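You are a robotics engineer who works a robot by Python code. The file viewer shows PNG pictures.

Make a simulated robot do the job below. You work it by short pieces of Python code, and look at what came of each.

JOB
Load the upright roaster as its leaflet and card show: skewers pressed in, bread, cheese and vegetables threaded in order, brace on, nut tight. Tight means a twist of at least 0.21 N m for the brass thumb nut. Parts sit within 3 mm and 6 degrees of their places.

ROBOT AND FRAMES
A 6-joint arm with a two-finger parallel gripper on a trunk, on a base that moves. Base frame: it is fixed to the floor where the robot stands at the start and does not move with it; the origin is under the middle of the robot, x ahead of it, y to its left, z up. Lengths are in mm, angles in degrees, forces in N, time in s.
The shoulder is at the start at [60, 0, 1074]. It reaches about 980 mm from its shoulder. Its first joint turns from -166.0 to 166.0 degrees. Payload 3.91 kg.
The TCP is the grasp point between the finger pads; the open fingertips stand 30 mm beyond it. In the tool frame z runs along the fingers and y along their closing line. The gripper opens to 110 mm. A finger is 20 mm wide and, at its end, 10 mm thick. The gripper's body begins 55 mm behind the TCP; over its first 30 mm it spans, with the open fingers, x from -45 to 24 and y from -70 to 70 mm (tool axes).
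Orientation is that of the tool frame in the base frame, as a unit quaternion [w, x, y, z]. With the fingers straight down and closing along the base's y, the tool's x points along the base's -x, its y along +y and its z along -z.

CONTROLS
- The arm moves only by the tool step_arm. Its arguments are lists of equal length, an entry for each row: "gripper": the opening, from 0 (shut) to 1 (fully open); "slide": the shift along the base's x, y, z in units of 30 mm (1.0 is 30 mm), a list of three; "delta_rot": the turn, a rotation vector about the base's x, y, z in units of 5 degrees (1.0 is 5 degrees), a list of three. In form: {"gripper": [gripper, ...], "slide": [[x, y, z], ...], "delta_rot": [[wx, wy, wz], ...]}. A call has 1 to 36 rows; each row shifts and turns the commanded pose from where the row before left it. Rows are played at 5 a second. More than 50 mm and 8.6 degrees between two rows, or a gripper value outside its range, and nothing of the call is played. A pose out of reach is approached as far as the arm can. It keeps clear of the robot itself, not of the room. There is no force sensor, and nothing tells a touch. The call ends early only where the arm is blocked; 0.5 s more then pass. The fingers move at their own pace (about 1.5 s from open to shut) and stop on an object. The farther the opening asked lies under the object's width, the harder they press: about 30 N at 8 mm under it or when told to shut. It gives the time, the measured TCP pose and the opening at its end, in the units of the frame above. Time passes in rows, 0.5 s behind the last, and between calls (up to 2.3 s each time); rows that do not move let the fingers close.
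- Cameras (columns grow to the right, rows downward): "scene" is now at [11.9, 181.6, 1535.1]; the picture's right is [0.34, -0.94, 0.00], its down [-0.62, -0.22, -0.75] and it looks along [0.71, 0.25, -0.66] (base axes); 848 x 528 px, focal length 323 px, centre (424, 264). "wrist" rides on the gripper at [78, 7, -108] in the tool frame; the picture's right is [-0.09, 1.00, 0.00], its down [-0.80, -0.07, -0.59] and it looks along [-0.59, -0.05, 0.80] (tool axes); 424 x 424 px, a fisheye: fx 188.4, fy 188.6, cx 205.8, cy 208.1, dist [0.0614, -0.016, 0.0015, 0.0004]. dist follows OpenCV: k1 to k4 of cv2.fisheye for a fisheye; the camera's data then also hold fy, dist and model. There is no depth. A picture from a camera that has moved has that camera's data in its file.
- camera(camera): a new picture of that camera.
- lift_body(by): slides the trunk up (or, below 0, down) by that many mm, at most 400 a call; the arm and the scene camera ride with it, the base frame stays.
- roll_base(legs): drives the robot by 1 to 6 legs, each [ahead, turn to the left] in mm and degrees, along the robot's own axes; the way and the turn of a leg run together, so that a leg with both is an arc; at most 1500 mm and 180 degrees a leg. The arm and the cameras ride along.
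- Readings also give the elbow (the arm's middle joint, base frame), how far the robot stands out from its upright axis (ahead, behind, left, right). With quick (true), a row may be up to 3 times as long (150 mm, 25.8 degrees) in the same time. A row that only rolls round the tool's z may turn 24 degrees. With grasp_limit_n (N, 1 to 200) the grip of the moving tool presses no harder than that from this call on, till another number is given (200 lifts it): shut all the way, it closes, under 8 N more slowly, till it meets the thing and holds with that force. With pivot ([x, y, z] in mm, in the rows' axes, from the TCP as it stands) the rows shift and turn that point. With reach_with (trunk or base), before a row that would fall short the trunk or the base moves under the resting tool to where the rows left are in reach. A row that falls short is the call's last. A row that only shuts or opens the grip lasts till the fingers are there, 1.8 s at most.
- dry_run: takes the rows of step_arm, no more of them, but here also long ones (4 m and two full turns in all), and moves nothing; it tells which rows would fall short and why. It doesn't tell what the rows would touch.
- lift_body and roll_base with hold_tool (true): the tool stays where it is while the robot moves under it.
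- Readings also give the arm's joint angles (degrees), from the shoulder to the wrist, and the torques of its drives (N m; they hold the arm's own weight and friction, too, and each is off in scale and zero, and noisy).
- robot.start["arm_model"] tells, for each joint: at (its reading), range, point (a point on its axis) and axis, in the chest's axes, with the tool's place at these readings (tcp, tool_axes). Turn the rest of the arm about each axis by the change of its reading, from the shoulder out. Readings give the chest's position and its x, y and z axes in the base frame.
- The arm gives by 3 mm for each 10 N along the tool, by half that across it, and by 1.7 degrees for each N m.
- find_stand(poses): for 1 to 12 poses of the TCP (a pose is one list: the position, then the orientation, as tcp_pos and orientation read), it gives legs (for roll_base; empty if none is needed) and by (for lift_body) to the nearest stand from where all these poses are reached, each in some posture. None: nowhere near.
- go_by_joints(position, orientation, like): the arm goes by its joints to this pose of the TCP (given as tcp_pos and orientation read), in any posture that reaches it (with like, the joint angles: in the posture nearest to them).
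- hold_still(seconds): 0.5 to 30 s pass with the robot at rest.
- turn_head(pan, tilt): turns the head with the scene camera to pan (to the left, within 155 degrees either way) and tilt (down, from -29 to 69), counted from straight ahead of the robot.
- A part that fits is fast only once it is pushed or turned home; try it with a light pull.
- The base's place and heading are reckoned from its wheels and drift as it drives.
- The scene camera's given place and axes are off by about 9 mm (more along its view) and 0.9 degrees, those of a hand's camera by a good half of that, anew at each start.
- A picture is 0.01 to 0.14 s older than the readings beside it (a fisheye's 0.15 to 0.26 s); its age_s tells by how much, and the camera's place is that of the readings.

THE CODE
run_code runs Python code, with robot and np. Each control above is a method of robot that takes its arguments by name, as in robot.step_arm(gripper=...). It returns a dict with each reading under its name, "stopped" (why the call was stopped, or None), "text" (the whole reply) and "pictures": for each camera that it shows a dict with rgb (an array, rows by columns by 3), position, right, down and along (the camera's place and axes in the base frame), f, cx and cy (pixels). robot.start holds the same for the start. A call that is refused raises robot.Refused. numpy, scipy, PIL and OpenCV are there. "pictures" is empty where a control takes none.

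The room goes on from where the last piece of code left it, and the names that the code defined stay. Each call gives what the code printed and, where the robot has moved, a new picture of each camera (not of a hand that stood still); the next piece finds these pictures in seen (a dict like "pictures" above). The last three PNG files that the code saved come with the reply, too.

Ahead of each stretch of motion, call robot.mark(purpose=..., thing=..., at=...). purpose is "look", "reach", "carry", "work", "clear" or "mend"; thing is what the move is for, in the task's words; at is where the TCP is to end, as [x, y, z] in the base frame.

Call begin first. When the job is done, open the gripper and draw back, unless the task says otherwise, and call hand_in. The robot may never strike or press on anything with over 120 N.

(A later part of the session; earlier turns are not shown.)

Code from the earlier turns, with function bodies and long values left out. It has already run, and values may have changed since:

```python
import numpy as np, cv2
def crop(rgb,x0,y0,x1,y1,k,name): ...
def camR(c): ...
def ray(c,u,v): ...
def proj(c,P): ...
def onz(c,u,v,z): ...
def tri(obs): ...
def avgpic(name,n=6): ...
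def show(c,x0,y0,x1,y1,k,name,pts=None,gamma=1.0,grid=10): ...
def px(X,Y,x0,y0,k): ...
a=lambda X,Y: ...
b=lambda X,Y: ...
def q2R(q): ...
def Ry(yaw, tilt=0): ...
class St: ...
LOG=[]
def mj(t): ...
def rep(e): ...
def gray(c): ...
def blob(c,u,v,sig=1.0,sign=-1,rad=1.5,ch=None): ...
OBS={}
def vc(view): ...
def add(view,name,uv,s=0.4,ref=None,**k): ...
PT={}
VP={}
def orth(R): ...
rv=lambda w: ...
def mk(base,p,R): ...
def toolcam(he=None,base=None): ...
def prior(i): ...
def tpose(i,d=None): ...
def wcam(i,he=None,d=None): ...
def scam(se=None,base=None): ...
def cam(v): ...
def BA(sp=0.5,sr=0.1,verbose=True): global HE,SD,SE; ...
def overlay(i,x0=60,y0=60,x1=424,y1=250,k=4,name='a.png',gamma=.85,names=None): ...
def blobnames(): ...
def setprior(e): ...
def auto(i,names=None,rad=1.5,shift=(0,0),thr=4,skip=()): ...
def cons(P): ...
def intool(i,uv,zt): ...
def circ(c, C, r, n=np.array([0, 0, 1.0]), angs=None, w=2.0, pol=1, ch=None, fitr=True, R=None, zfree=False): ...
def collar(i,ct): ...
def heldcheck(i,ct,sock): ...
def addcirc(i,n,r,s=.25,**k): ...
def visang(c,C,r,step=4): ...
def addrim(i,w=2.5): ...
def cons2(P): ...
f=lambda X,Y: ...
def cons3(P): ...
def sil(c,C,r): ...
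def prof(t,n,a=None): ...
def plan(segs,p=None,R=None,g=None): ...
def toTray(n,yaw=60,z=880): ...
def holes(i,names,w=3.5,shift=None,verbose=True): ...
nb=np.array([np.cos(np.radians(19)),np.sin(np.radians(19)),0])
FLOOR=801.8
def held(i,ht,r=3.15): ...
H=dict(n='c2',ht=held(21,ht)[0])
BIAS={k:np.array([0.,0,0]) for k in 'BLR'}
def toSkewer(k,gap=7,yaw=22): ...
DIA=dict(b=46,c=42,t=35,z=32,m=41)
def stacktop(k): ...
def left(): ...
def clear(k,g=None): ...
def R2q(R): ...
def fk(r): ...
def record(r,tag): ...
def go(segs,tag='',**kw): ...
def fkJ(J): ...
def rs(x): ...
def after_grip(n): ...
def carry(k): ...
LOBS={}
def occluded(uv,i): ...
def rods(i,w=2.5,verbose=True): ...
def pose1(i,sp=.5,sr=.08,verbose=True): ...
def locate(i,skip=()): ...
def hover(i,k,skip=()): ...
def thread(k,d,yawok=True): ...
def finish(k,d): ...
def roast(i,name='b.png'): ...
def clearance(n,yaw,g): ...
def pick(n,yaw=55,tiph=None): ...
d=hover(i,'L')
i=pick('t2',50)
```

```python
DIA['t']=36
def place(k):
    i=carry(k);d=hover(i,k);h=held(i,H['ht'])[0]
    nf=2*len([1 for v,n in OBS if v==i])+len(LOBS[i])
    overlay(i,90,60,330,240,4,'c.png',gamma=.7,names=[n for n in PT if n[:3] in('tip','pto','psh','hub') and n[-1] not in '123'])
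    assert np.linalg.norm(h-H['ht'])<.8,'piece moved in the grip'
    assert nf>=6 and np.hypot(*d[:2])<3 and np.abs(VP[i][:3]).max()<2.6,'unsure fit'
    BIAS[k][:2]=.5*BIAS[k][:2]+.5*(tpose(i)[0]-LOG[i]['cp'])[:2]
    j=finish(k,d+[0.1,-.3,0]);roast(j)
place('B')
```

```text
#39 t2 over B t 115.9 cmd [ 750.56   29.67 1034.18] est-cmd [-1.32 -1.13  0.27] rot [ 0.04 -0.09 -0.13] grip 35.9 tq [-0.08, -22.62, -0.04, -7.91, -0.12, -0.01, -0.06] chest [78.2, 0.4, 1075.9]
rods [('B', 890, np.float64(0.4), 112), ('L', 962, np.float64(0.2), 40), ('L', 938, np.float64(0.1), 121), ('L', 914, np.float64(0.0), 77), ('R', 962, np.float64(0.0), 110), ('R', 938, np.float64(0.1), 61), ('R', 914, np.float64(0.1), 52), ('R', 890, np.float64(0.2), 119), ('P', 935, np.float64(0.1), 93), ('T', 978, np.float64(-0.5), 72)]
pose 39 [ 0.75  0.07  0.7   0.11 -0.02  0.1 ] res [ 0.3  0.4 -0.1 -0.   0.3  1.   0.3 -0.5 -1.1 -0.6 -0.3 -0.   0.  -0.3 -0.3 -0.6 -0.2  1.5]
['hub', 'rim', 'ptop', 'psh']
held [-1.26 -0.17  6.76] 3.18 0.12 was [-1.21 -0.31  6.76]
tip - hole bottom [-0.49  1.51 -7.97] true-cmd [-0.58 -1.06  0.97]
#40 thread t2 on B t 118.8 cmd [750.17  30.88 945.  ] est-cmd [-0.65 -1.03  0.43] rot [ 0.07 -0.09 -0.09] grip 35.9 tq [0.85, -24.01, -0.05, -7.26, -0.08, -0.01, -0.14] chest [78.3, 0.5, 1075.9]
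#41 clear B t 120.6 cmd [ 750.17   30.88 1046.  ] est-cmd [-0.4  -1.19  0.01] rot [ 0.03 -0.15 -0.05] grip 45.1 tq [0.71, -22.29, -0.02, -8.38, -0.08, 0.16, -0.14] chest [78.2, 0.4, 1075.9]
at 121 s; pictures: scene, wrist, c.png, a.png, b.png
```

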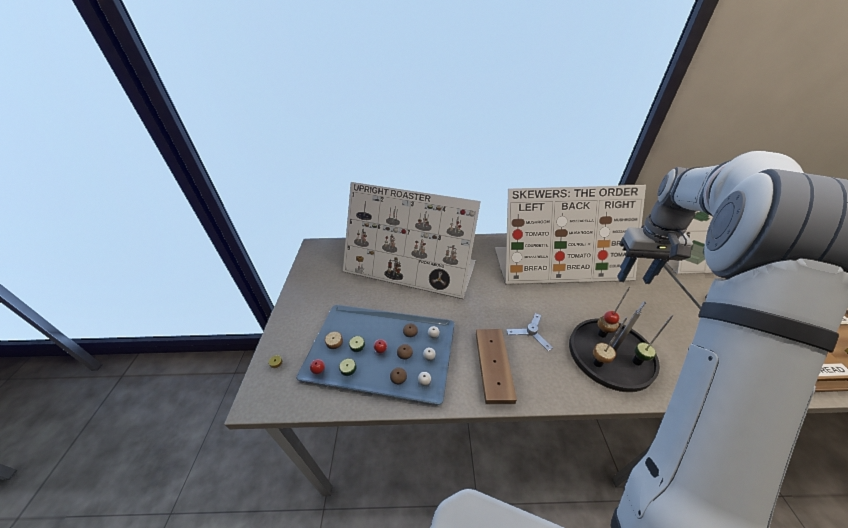

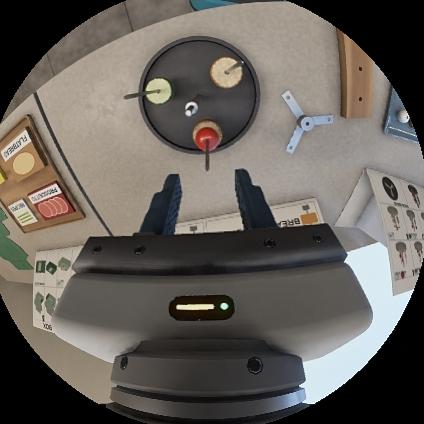

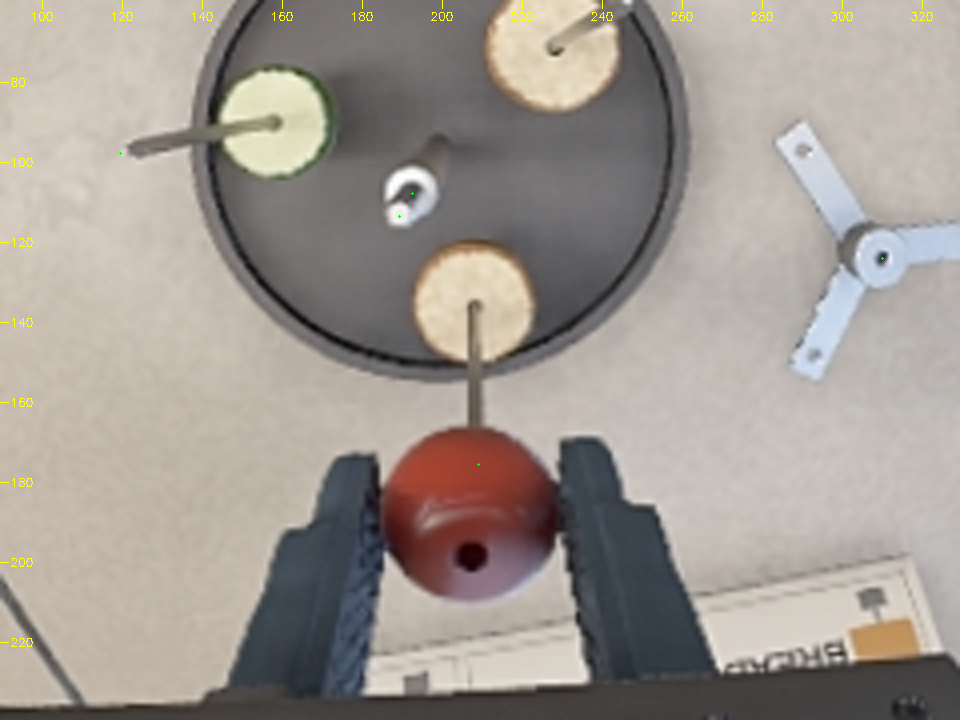

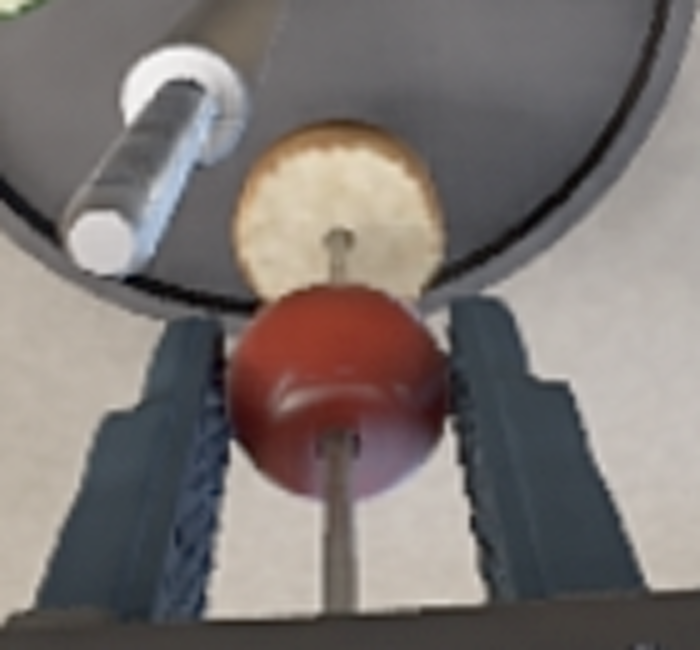

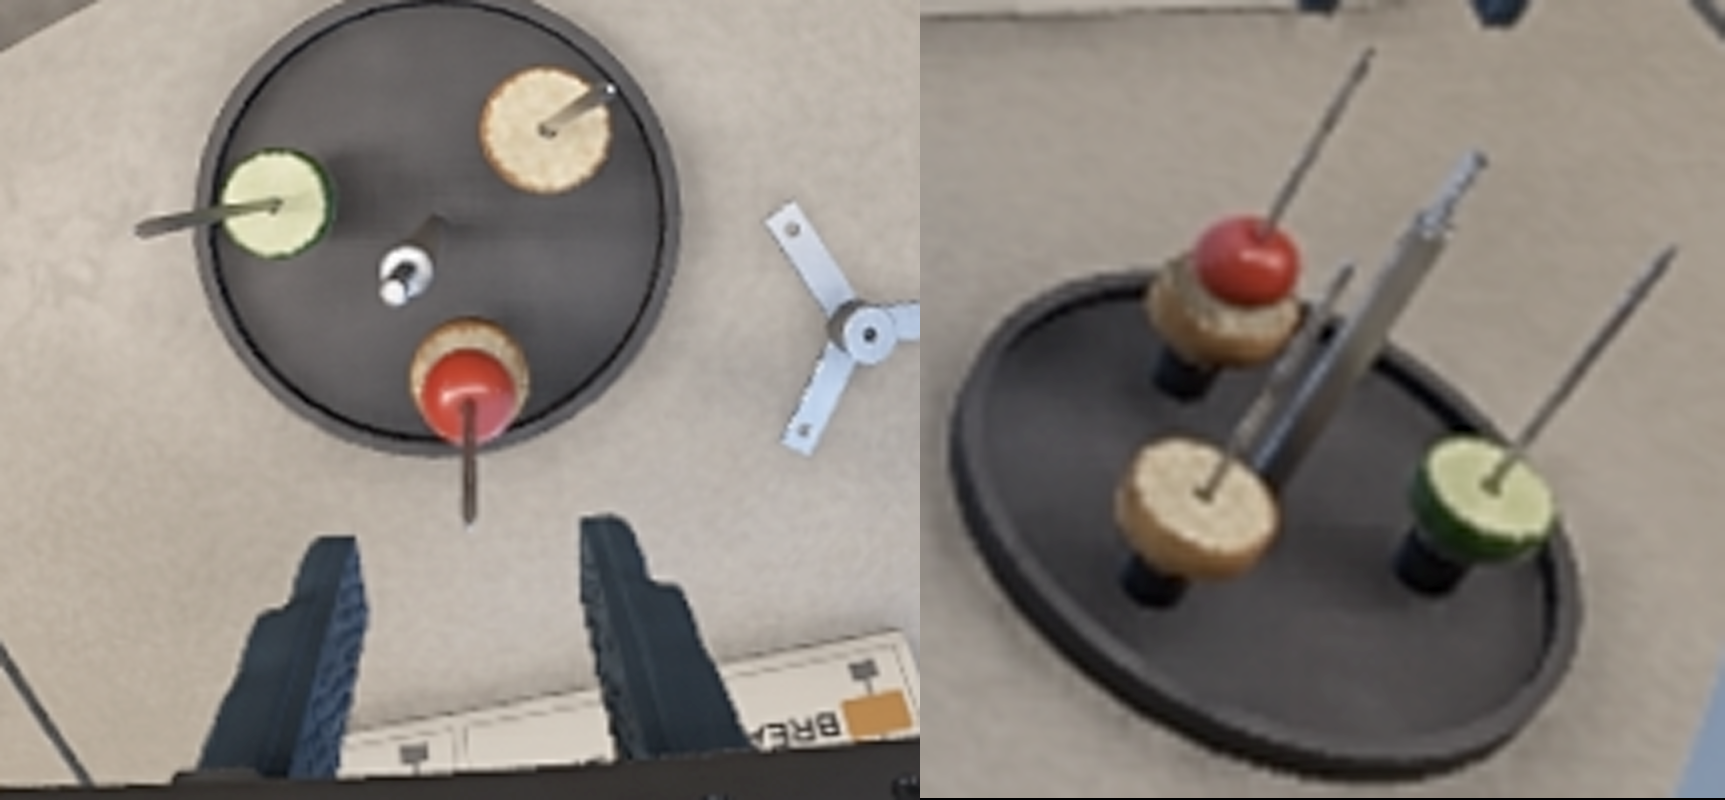

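```python
def piece(n,k,yaw=55,tiph=None):
    i=pick(n,yaw,tiph);e=LOG[i];p,R=tpose(i)
    overlay(i,130,110,290,240,5,'a.png')
    assert abs(e['r']['grip_width']-DIA[n[0]])<3.5,'width'
    assert abs((R.T@(PT[n]-p))[0]-H['ht'][0])<1.3 and abs(H['ht'][1]+.27)<.7,'piece turned in the grip'
    place(k)
TB=np.array([-1.4,0,0.])
piece('t1','R',55)
```

```text
clearance 10.22225143857193
#42 grip t1 t 126.9 cmd [419.68 537.47 837.8 ] est-cmd [-0.64 -1.12  0.51] rot [-0.04 -0.22 -0.26] grip 36.0 tq [0.33, -24.96, -0.06, -6.61, -0.06, 0.16, -0.11] chest [78.1, 0.5, 1075.9]
pose 42 [-0.87 -0.55 -0.43 -0.01  0.09  0.15] res [-0.9  0.3  0.7 -0.1 -0.2  0.1  0.1 -0.4  1.1 -0.5  0.2 -0.1  0.   0.  -0.8  0.5]
true-cmd [-1.51 -1.68  0.08] expected [-1.43  0.89  6.94] held (array([-2.12, -0.41,  6.94]), np.float64(3.2001852640087254), 0.1513945368808651)
#43 t1 over R t 132.3 cmd [ 701.61  -59.42 1034.3 ] est-cmd [ 0.16 -1.33 -0.39] rot [-0.18  0.09  0.05] grip 36.0 tq [-0.41, -20.55, -0.07, -8.17, -0.1, -0.01, -0.05] chest [78.1, 0.3, 1075.9]
rods [('L', 962, np.float64(-0.1), 70), ('L', 938, np.float64(0.1), 37), ('L', 914, np.float64(0.0), 47), ('L', 890, np.float64(0.1), 48), ('R', 890, np.float64(0.1), 90), ('P', 935, np.float64(-0.4), 34), ('P', 905, np.float64(0.8), 21), ('T', 978, np.float64(0.1), 100)]
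pose 43 [-0.03  1.12  0.28  0.04  0.03  0.11] res [ 0.4 -1.2 -0.1  1.4 -0.3  0.  -0.1  0.4  0.3 -0.2  0.  -0.2 -0.2  1.2 -2.2 -0.2]
['hub', 'rim', 'ptop', 'psh']
held [-2.14 -0.44  6.94] 3.24 0.17 was [-2.12 -0.41  6.94]
tip - hole bottom [-0.68  0.92 -6.88] true-cmd [ 0.13 -0.21 -0.11]
#44 thread t1 on R t 135.4 cmd [701.03 -58.8  954.  ] est-cmd [-1.39 -0.63  0.81] rot [-0.19  0.03  0.11] grip 36.0 tq [0.49, -22.18, 0.04, -6.38, -0.15, 0.4, -0.09] chest [78.3, 0.4, 1075.9]
#45 clear R t 137.4 cmd [ 701.03  -58.8  1046.  ] est-cmd [-2.08 -0.83  1.25] rot [-0.2   0.07  0.13] grip 44.8 tq [0.91, -21.0, -0.03, -7.7, -0.1, 0.16, -0.14] chest [78.2, 0.4, 1075.9]
at 137 s; pictures: scene, wrist, c.png, a.png, b.png
```

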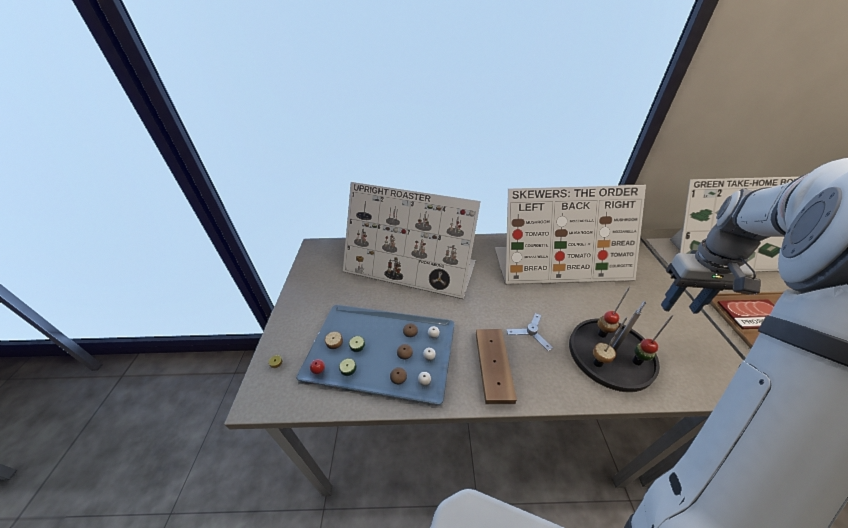

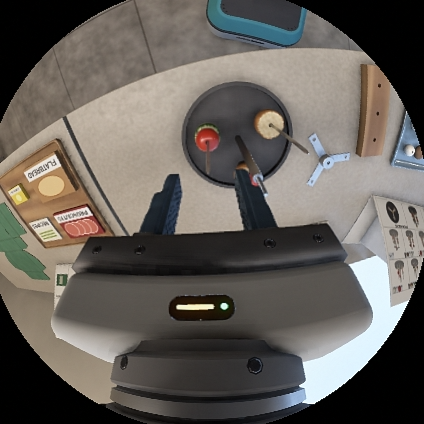

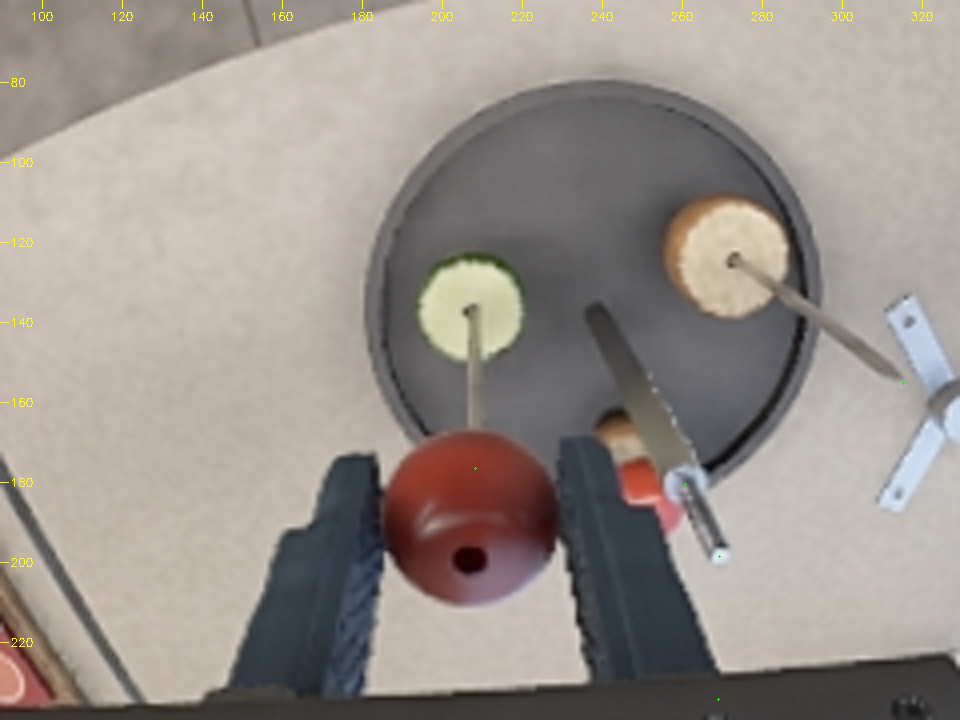

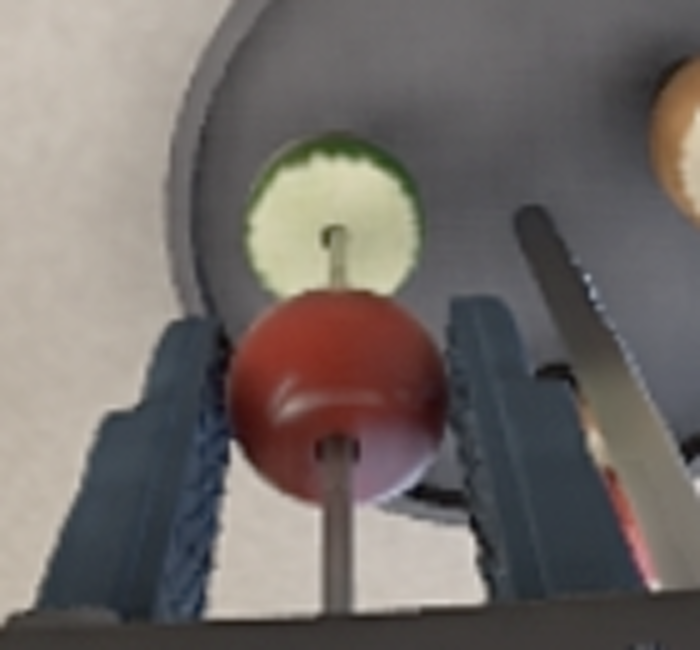

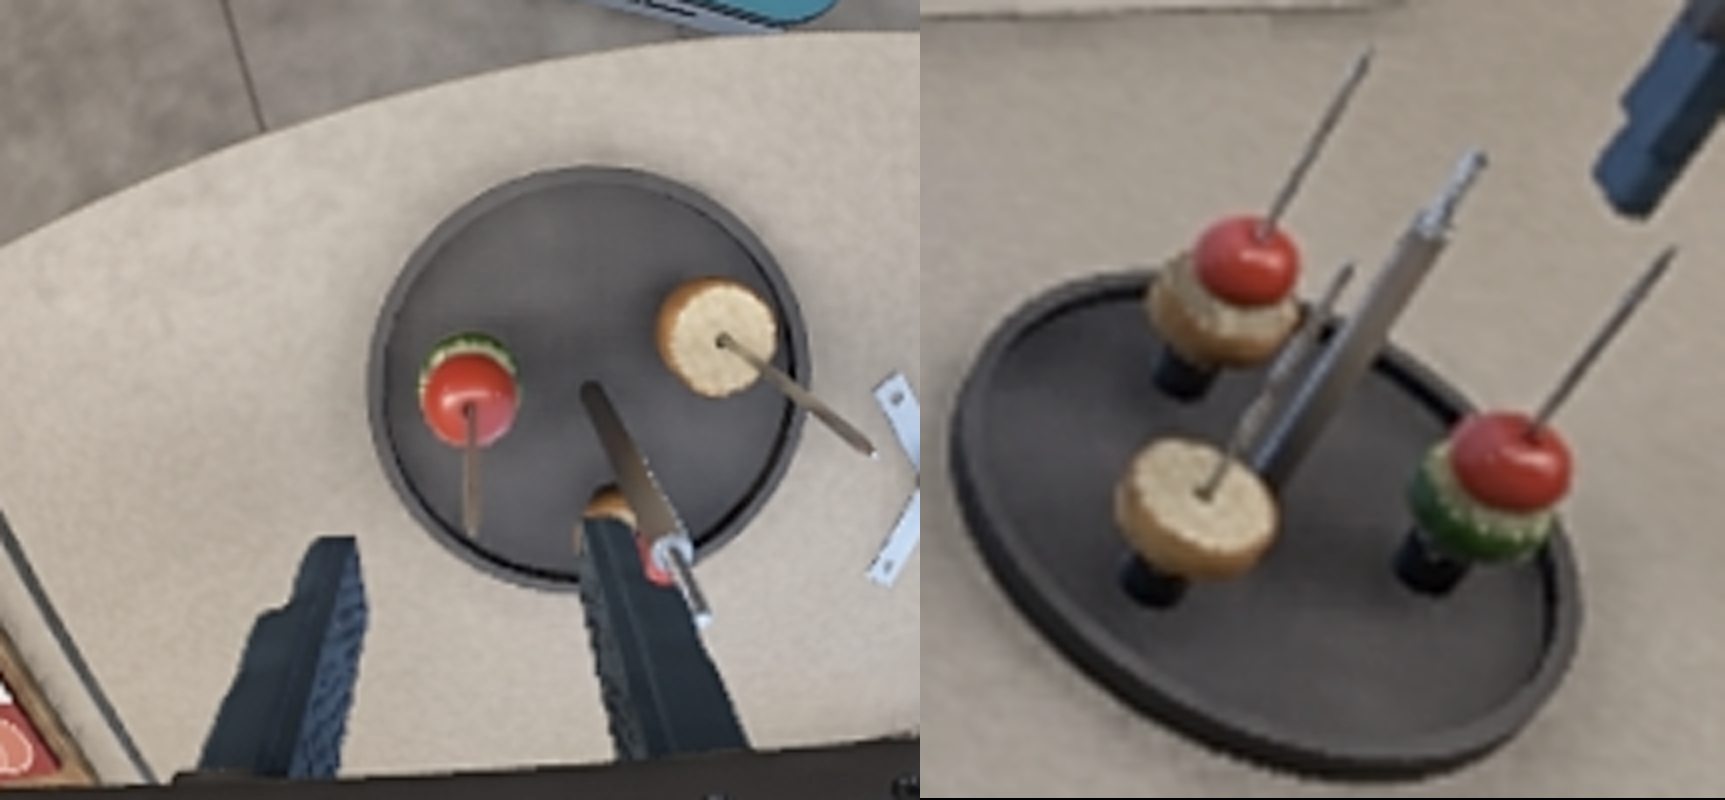

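```python
TB=np.array([-1.3,-.6,0.])
piece('z2','L',45)
```

```text
clearance 7.474111135494059
#46 grip z2 t 143.9 cmd [529.12 436.43 835.8 ] est-cmd [ 0.03 -1.12  1.48] rot [ 0.07 -0.07  0.17] grip 31.1 tq [0.26, -24.19, 0.0, -6.01, -0.08, 0.06, -0.11] chest [78.1, 0.5, 1075.9]
pose 46 [-0.46 -0.12 -0.76  0.01  0.04  0.12] res [-0.8  0.5  0.6 -0.   0.2 -0.7 -0.4  0.8  0.6 -0.7]
true-cmd [-0.44 -1.24  0.72] expected [ 0.16  1.06 10.  ] held (array([-0.42, -0.21, 10.  ]), np.float64(3.225575393157496), 0.14548027007877581)
#47 z2 over L t 148.4 cmd [ 649.45   27.14 1032.22] est-cmd [-2.66 -1.22  1.51] rot [-0.03  0.02  0.11] grip 31.1 tq [0.21, -18.55, -0.06, -7.76, -0.08, 0.11, -0.08] chest [78.1, 0.4, 1075.9]
rods [('L', 890, np.float64(0.0), 85), ('R', 962, np.float64(0.0), 83), ('R', 938, np.float64(0.0), 85), ('R', 914, np.float64(0.0), 65)]
pose 47 [-0.38  0.85 -0.36  0.02  0.01  0.06] res [-0.1 -0.7  0.7  0.8 -0.   0.1  0.   0. ]
['hub', 'rim']
held [-0.45 -0.33 10.  ] 3.26 0.17 was [-0.42 -0.21 10.  ]
tip - hole bottom [ 2.99  0.77 -8.15] true-cmd [-3.04 -0.36  1.15]
Traceback (most recent call last):
  File "code55", line 3, in <module>
    piece('z2','L',45)
    ~~~~~^^^^^^^^^^^^^
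  File "code54", line 7, in piece
    place(k)
    ~~~~~^^^
  File "code53", line 8, in place
    assert nf>=6 and np.hypot(*d[:2])<3 and np.abs(VP[i][:3]).max()<2.6,'unsure fit'
           ^^^^^^^^^^^^^^^^^^^^^^^^^^^^^^^^^^^^^^^^^^^^^^^^^^^^^^^^^^^^
AssertionError: unsure fit
at 148 s; pictures: scene, wrist, a.png, c.png
```

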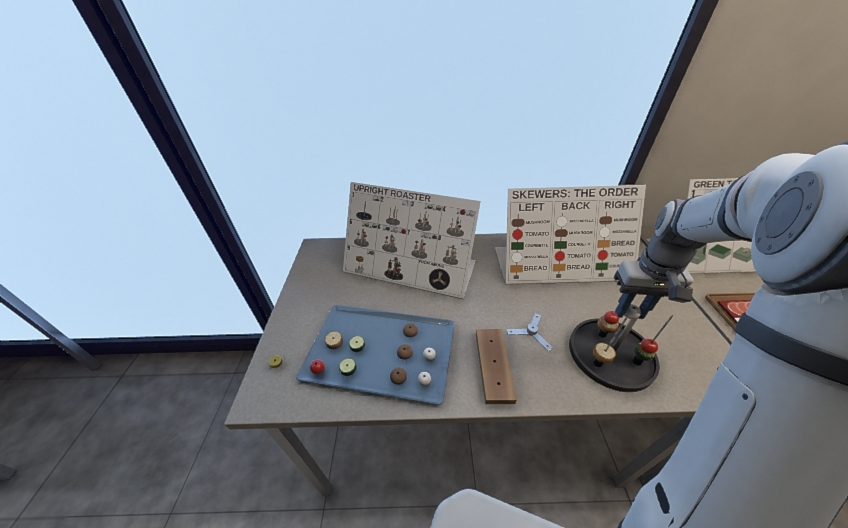

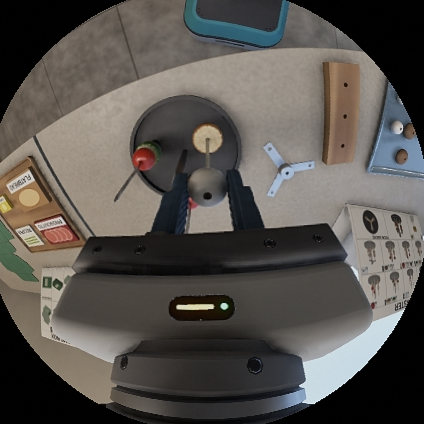

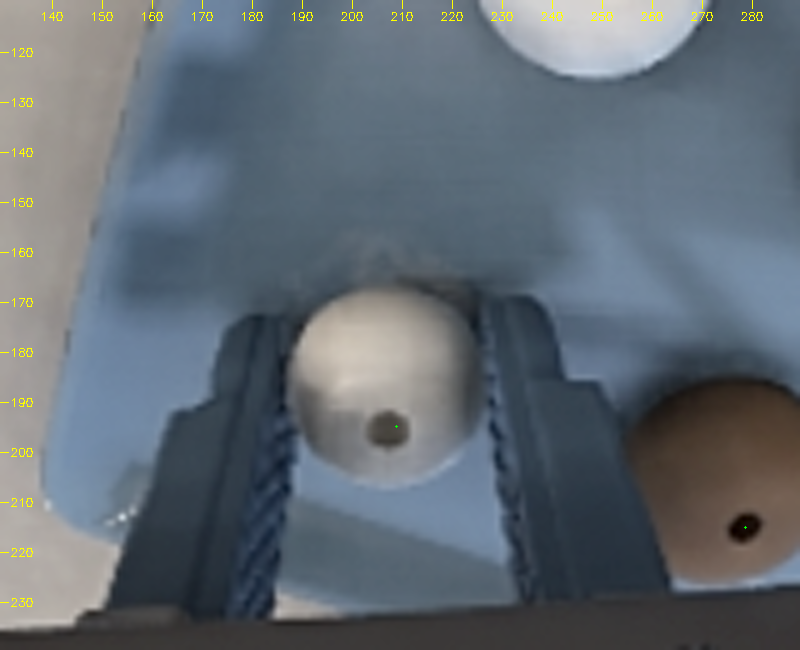

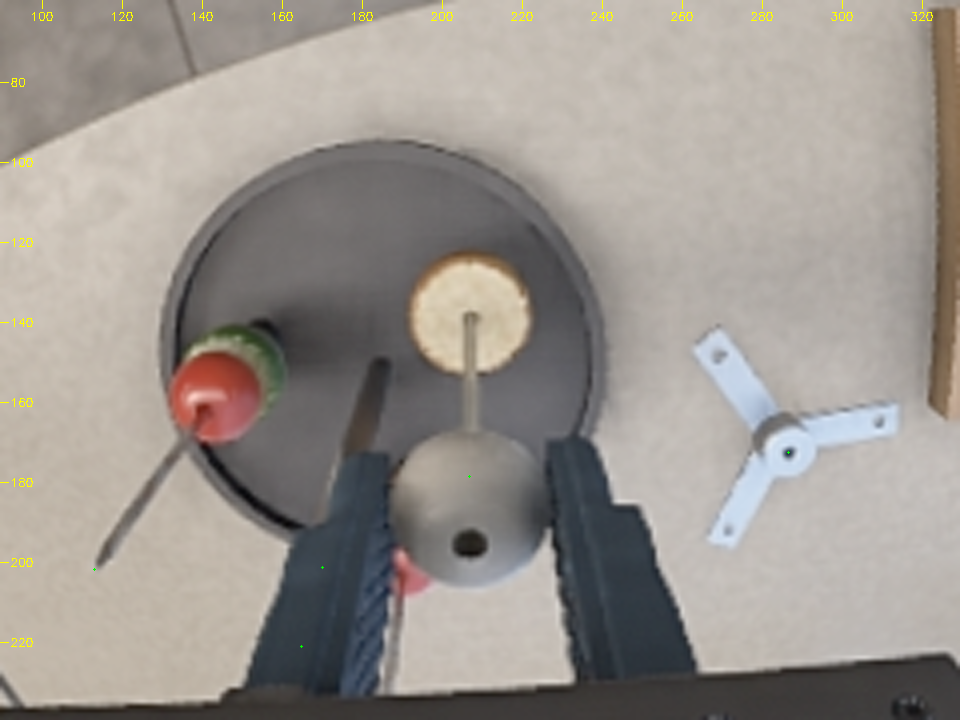

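```python
DIA['z']=31.5
e=go([dict(d=[d[0]*.85,d[1]*.85,-4.5],n=3)],'trim') if False else None
d=hover(47,'L')
e=go([dict(d=[d[0]*.85,d[1]*.85,-4.5],n=3)],'trim over L');d=hover(len(LOG)-1,'L')
assert np.hypot(*d[:2])<1.8
j=finish('L',d);roast(j)
```

```text
rods [('L', 890, np.float64(0.0), 84), ('R', 962, np.float64(0.0), 83), ('R', 938, np.float64(0.0), 85), ('R', 914, np.float64(0.0), 65)]
pose 47 [-0.35  0.84 -0.31  0.02  0.01  0.06] res [-0.1 -0.7  0.8  0.7  0.   0.   0.   0. ]
['hub', 'rim']
held [-0.45 -0.33 10.  ] 3.26 0.17 was [-0.42 -0.21 10.  ]
tip - hole bottom [ 2.96  0.77 -8.2 ] true-cmd [-3.02 -0.37  1.2 ]
#48 trim over L t 149.2 cmd [ 651.97   27.8  1027.72] est-cmd [-2.5  -0.03  1.39] rot [-0.04  0.01  0.13] grip 31.1 tq [0.03, -18.01, -0.02, -7.78, -0.08, 0.02, -0.07] chest [78.1, 0.4, 1075.9]
rods [('L', 890, np.float64(-0.1), 86), ('R', 962, np.float64(-0.1), 87), ('R', 938, np.float64(0.0), 89), ('R', 914, np.float64(0.0), 91)]
pose 48 [-0.62 -0.06 -0.26  0.02  0.02  0.04] res [ 0.  -0.5  0.9  0.5  0.3  0.3  0.   0. ]
['hub', 'rim']
held [-0.44 -0.34 10.  ] 3.26 0.18 was [-0.42 -0.21 10.  ]
tip - hole bottom [ 0.54 -0.15 -3.63] true-cmd [-3.11 -0.09  1.13]
#49 thread z2 on L t 151.9 cmd [652.51  27.65 954.  ] est-cmd [-0.96 -0.72  1.65] rot [-0.05 -0.    0.13] grip 31.1 tq [0.34, -19.57, 0.0, -6.65, -0.11, -0.13, -0.1] chest [78.1, 0.4, 1075.9]
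#50 clear L t 154.5 cmd [ 652.51   27.65 1046.  ] est-cmd [ 0.24 -1.65 -0.09] rot [-0.05  0.01  0.14] grip 40.0 tq [0.18, -18.24, -0.03, -7.93, -0.09, 0.06, -0.1] chest [78.3, 0.4, 1075.9]
at 155 s; pictures: scene, wrist, a.png, b.png
```

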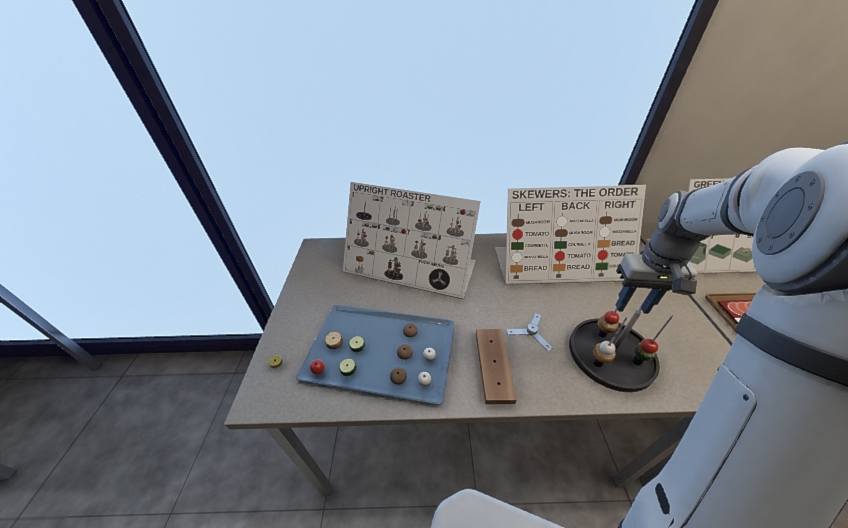

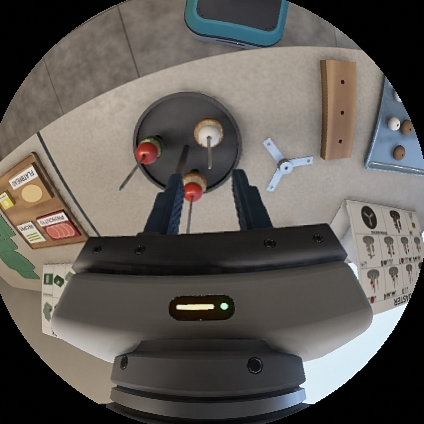

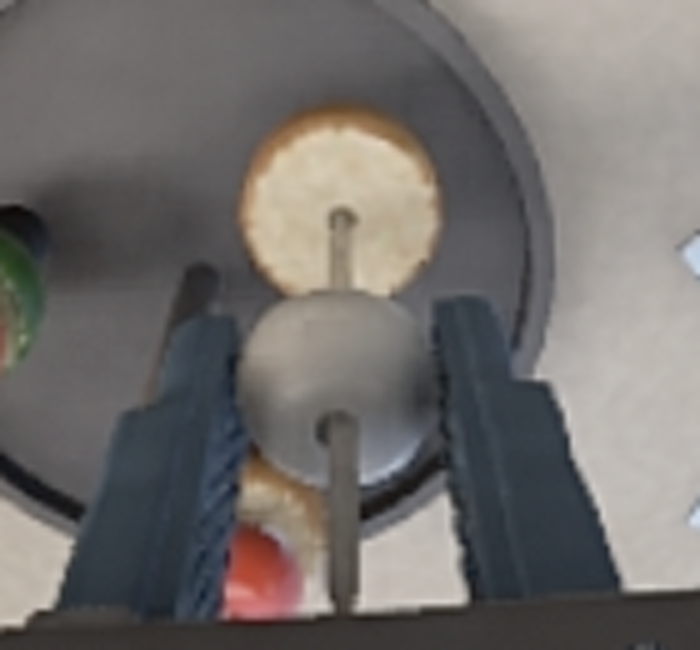

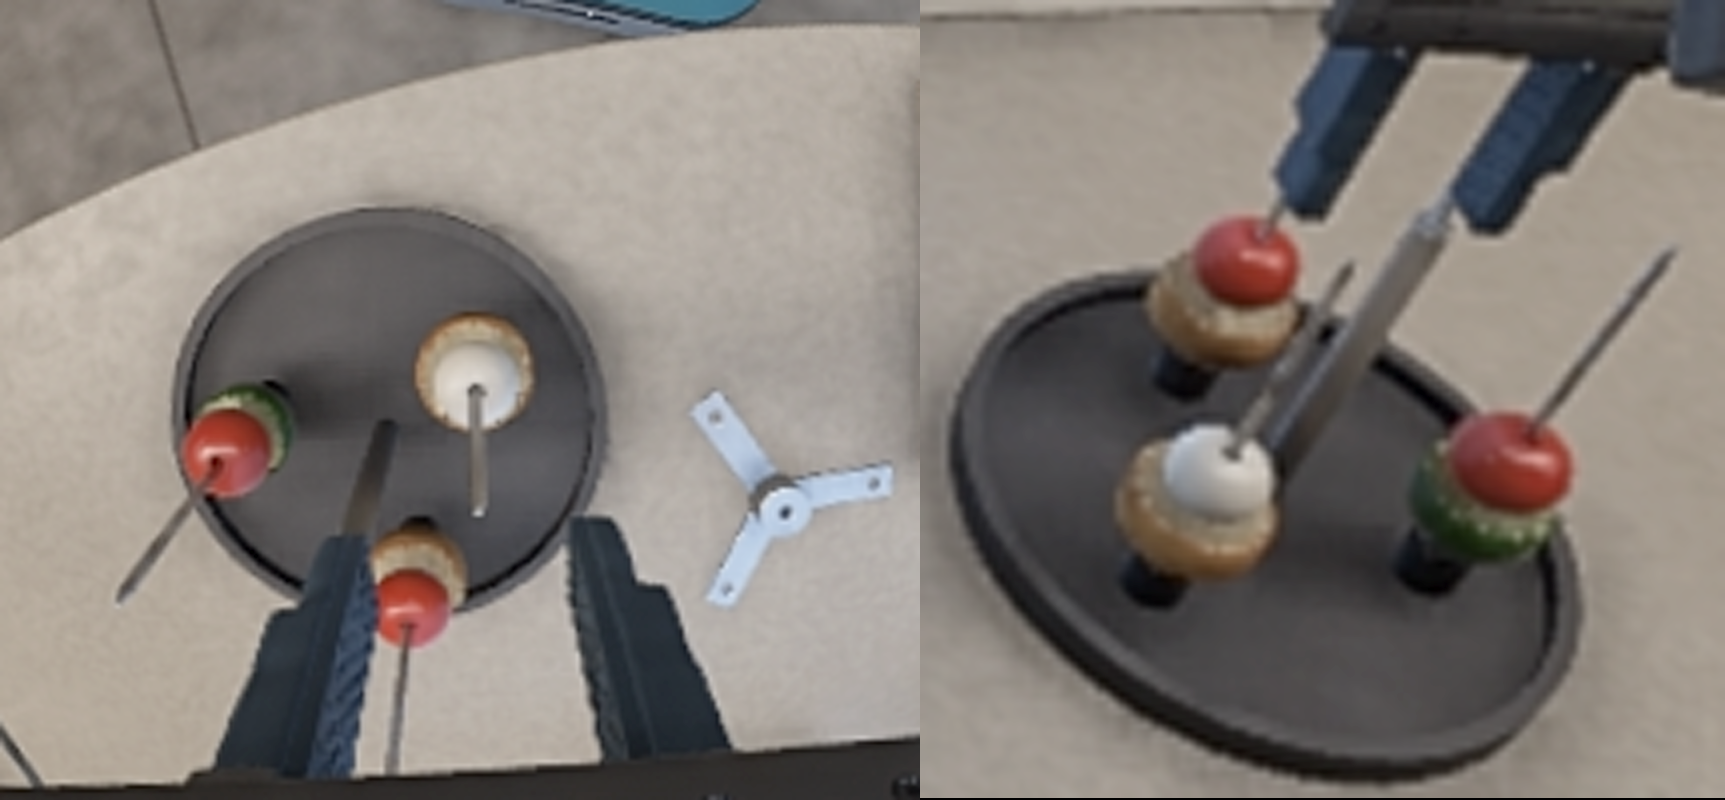

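```python
BIAS.update(B=np.array([-.9,-.1,0]),L=np.array([-.9,-.1,0]),R=np.array([-.7,0,0]))
def place(k):
    i=carry(k);d=hover(i,k);h=held(i,H['ht'])[0]
    nf=2*len([1 for v,n in OBS if v==i])+len(LOBS[i])
    overlay(i,90,60,330,240,4,'c.png',gamma=.7,names=[n for n in PT if n[:3] in('tip','pto','psh','hub') and n[-1] not in '123'])
    assert np.linalg.norm(h-H['ht'])<.8,'piece moved in the grip'
    assert nf>=6 and np.hypot(*d[:2])<4.5 and np.abs(VP[i][:3]).max()<2.6,'unsure fit'
    if np.hypot(*d[:2])>2.4:
        go([dict(d=[d[0]*.85,d[1]*.85,min(0,d[2]+3.5)],n=3)],'trim');d=hover(len(LOG)-1,k);assert np.hypot(*d[:2])<1.8
    j=finish(k,d*[.9,.9,1]);roast(j)
piece('b1','R',62)
```

```text
clearance 13.959872407669657
#51 grip b1 t 161.5 cmd [376.38 662.46 835.8 ] est-cmd [-0.96 -1.12  0.56] rot [-0.11 -0.05  0.12] grip 46.7 tq [0.33, -28.17, -0.04, -7.07, -0.09, 0.1, -0.08] chest [78.0, 0.4, 1075.9]
pose 51 [-0.66 -0.62 -0.75  0.01 -0.05  0.04] res [ 0.5  0.1 -0.2  0.3 -0.2 -0.5]
true-cmd [-1.62 -1.74 -0.19] expected [-1.17  0.28 14.43] held (array([-1.21, -0.27, 14.43]), np.float64(3.275623570001264), 0.17561720174076284)
#52 b1 over R t 167.6 cmd [ 702.61  -58.6  1031.79] est-cmd [-0.93 -0.98 -1.42] rot [0.1  0.15 0.14] grip 46.7 tq [0.4, -20.83, 0.01, -8.13, -0.09, 0.04, -0.11] chest [78.2, 0.4, 1075.9]
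rods [('L', 962, np.float64(0.1), 78), ('L', 938, np.float64(0.1), 60), ('L', 914, np.float64(0.1), 41), ('P', 935, np.float64(-0.5), 35), ('P', 905, np.float64(0.5), 23), ('T', 978, np.float64(-0.5), 68)]
pose 52 [-0.52 -0.29  0.46  0.03  0.03  0.12] res [ 0.6 -0.8 -0.2  1.   0.5 -0.6  0.1  0.5 -0.3 -0.3 -0.3  1.4 -1.4  1.4]
['hub', 'rim', 'ptop', 'psh']
held [-1.29 -0.21 14.43] 3.2 0.18 was [-1.21 -0.27 14.43]
tip - hole bottom [ 0.82  1.1  -6.03] true-cmd [-1.46 -1.27 -0.96]
#53 thread b1 on R t 170.4 cmd [703.35 -57.61 954.  ] est-cmd [-0.85 -1.56  0.25] rot [0.09 0.17 0.17] grip 46.7 tq [0.2, -22.61, -0.02, -7.13, -0.07, -0.06, -0.1] chest [78.2, 0.4, 1075.9]
#54 clear R t 172.2 cmd [ 703.35  -57.61 1046.  ] est-cmd [-0.39 -1.55  1.45] rot [0.1  0.12 0.14] grip 55.6 tq [0.37, -20.84, 0.05, -7.61, -0.1, 0.11, -0.12] chest [78.0, 0.4, 1075.9]
at 172 s; pictures: scene, wrist, c.png, a.png, b.png
```

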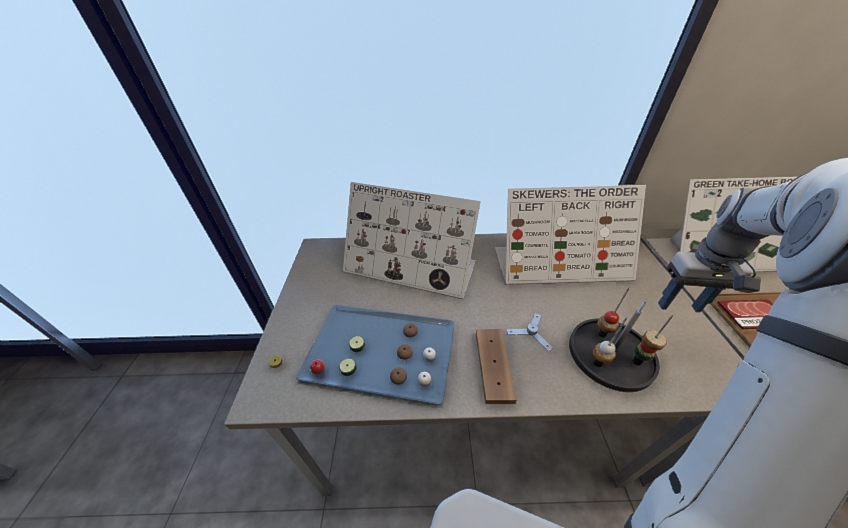

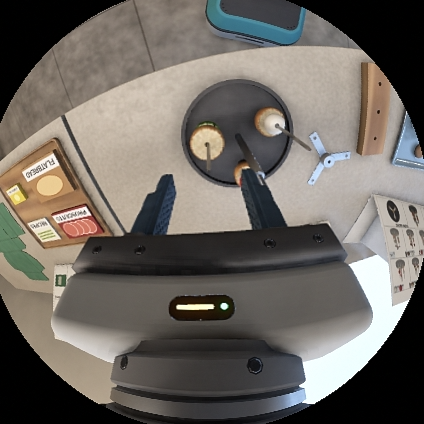

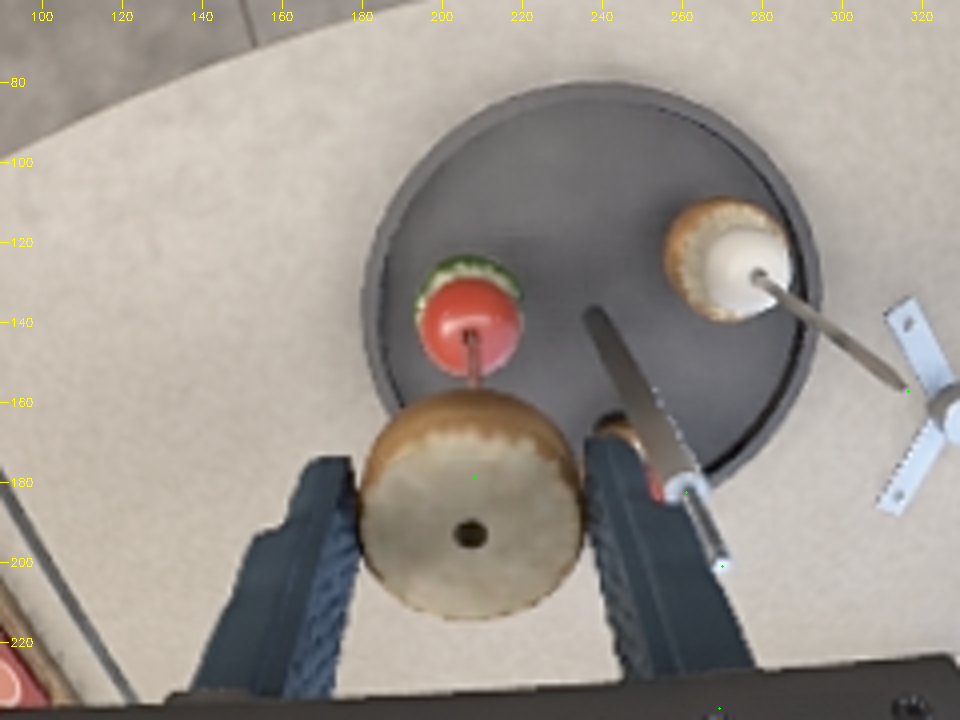

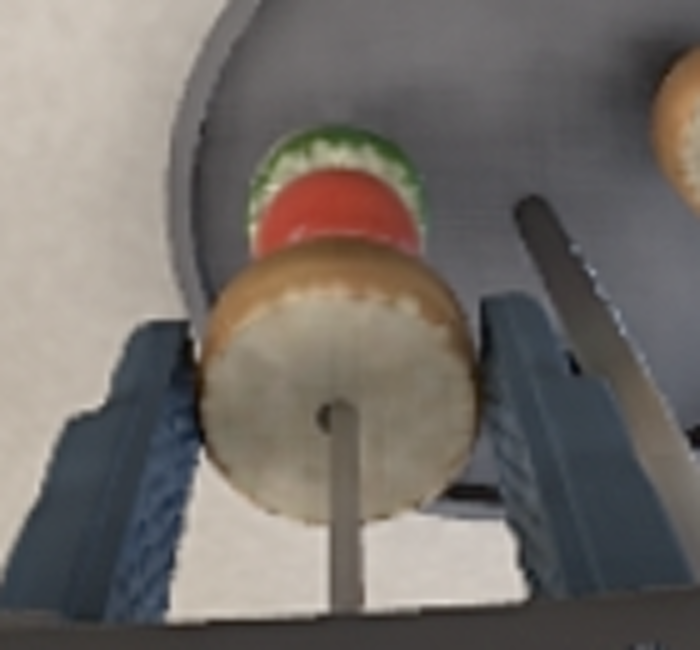

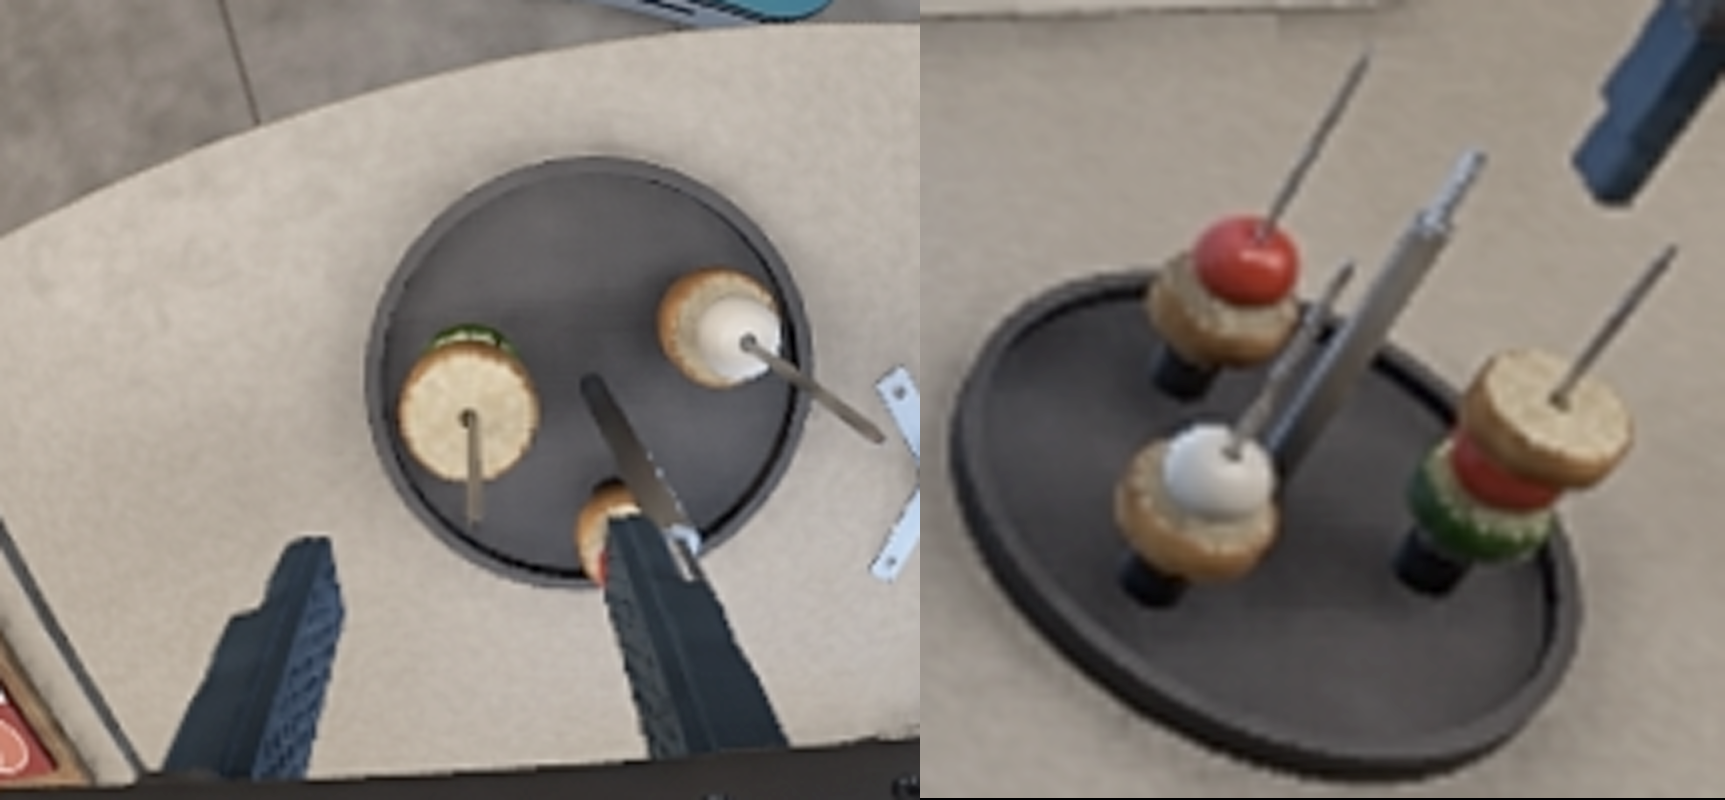

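```python
TB=np.array([-1.3,-1.,0.])
piece('c1','B',50)
```

```text
clearance 28.89095851356484
#55 grip c1 t 179.3 cmd [397.97 600.56 834.8 ] est-cmd [-2.72 -2.    1.06] rot [-0.    0.02 -0.14] grip 40.1 tq [0.39, -25.82, -0.01, -6.73, -0.12, 0.0, -0.1] chest [78.0, 0.4, 1075.9]
pose 55 [-0.44 -0.41 -1.15 -0.04 -0.05  0.09] res [ 0.2 -0.8 -0.1 -0.1  0.4  0.5 -0.5  0.3]
true-cmd [-3.16 -2.41 -0.09] expected [-2.28 -0.51 15.6 ] held (array([-2.37, -0.21, 15.6 ]), np.float64(3.185430857150431), 0.17381898422039516)
#56 c1 over B t 184.7 cmd [ 749.42   29.94 1031.03] est-cmd [-1.43 -2.1   0.91] rot [-0.15  0.1   0.02] grip 40.1 tq [0.61, -23.49, -0.04, -7.94, -0.07, -0.01, -0.13] chest [78.3, 0.4, 1075.9]
rods [('L', 962, np.float64(0.0), 36), ('L', 938, np.float64(0.1), 75), ('L', 914, np.float64(0.0), 78), ('R', 962, np.float64(0.1), 100), ('R', 938, np.float64(0.1), 95), ('R', 914, np.float64(0.0), 53), ('P', 935, np.float64(0.0), 95), ('T', 978, np.float64(-0.5), 71)]
pose 56 [ 0.97  0.28  0.4   0.06 -0.03  0.01] res [ 0.3  0.4  0.   0.2  0.7  0.8  0.5 -0.6 -0.  -0.3 -0.  -0.3 -0.3  0.  -0.   1.4]
['hub', 'rim', 'ptop', 'psh']
held [-2.36 -0.19 15.6 ] 3.16 0.17 was [-2.37 -0.21 15.6 ]
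tip - hole bottom [-0.38  1.76 -8.31] true-cmd [-0.46 -1.82  1.31]
#57 thread c1 on B t 187.6 cmd [749.08  31.52 945.  ] est-cmd [-0.37 -2.32  0.05] rot [-0.16  0.09  0.01] grip 40.1 tq [0.32, -24.14, 0.05, -7.32, -0.08, 0.0, -0.09] chest [78.2, 0.4, 1075.9]
#58 clear B t 189.5 cmd [ 749.08   31.52 1046.  ] est-cmd [-0.37 -2.46  1.03] rot [-0.15  0.03 -0.03] grip 51.5 tq [-0.11, -22.19, -0.05, -8.35, -0.11, 0.15, -0.05] chest [78.2, 0.4, 1075.9]
at 190 s; pictures: scene, wrist, c.png, a.png, b.png
```

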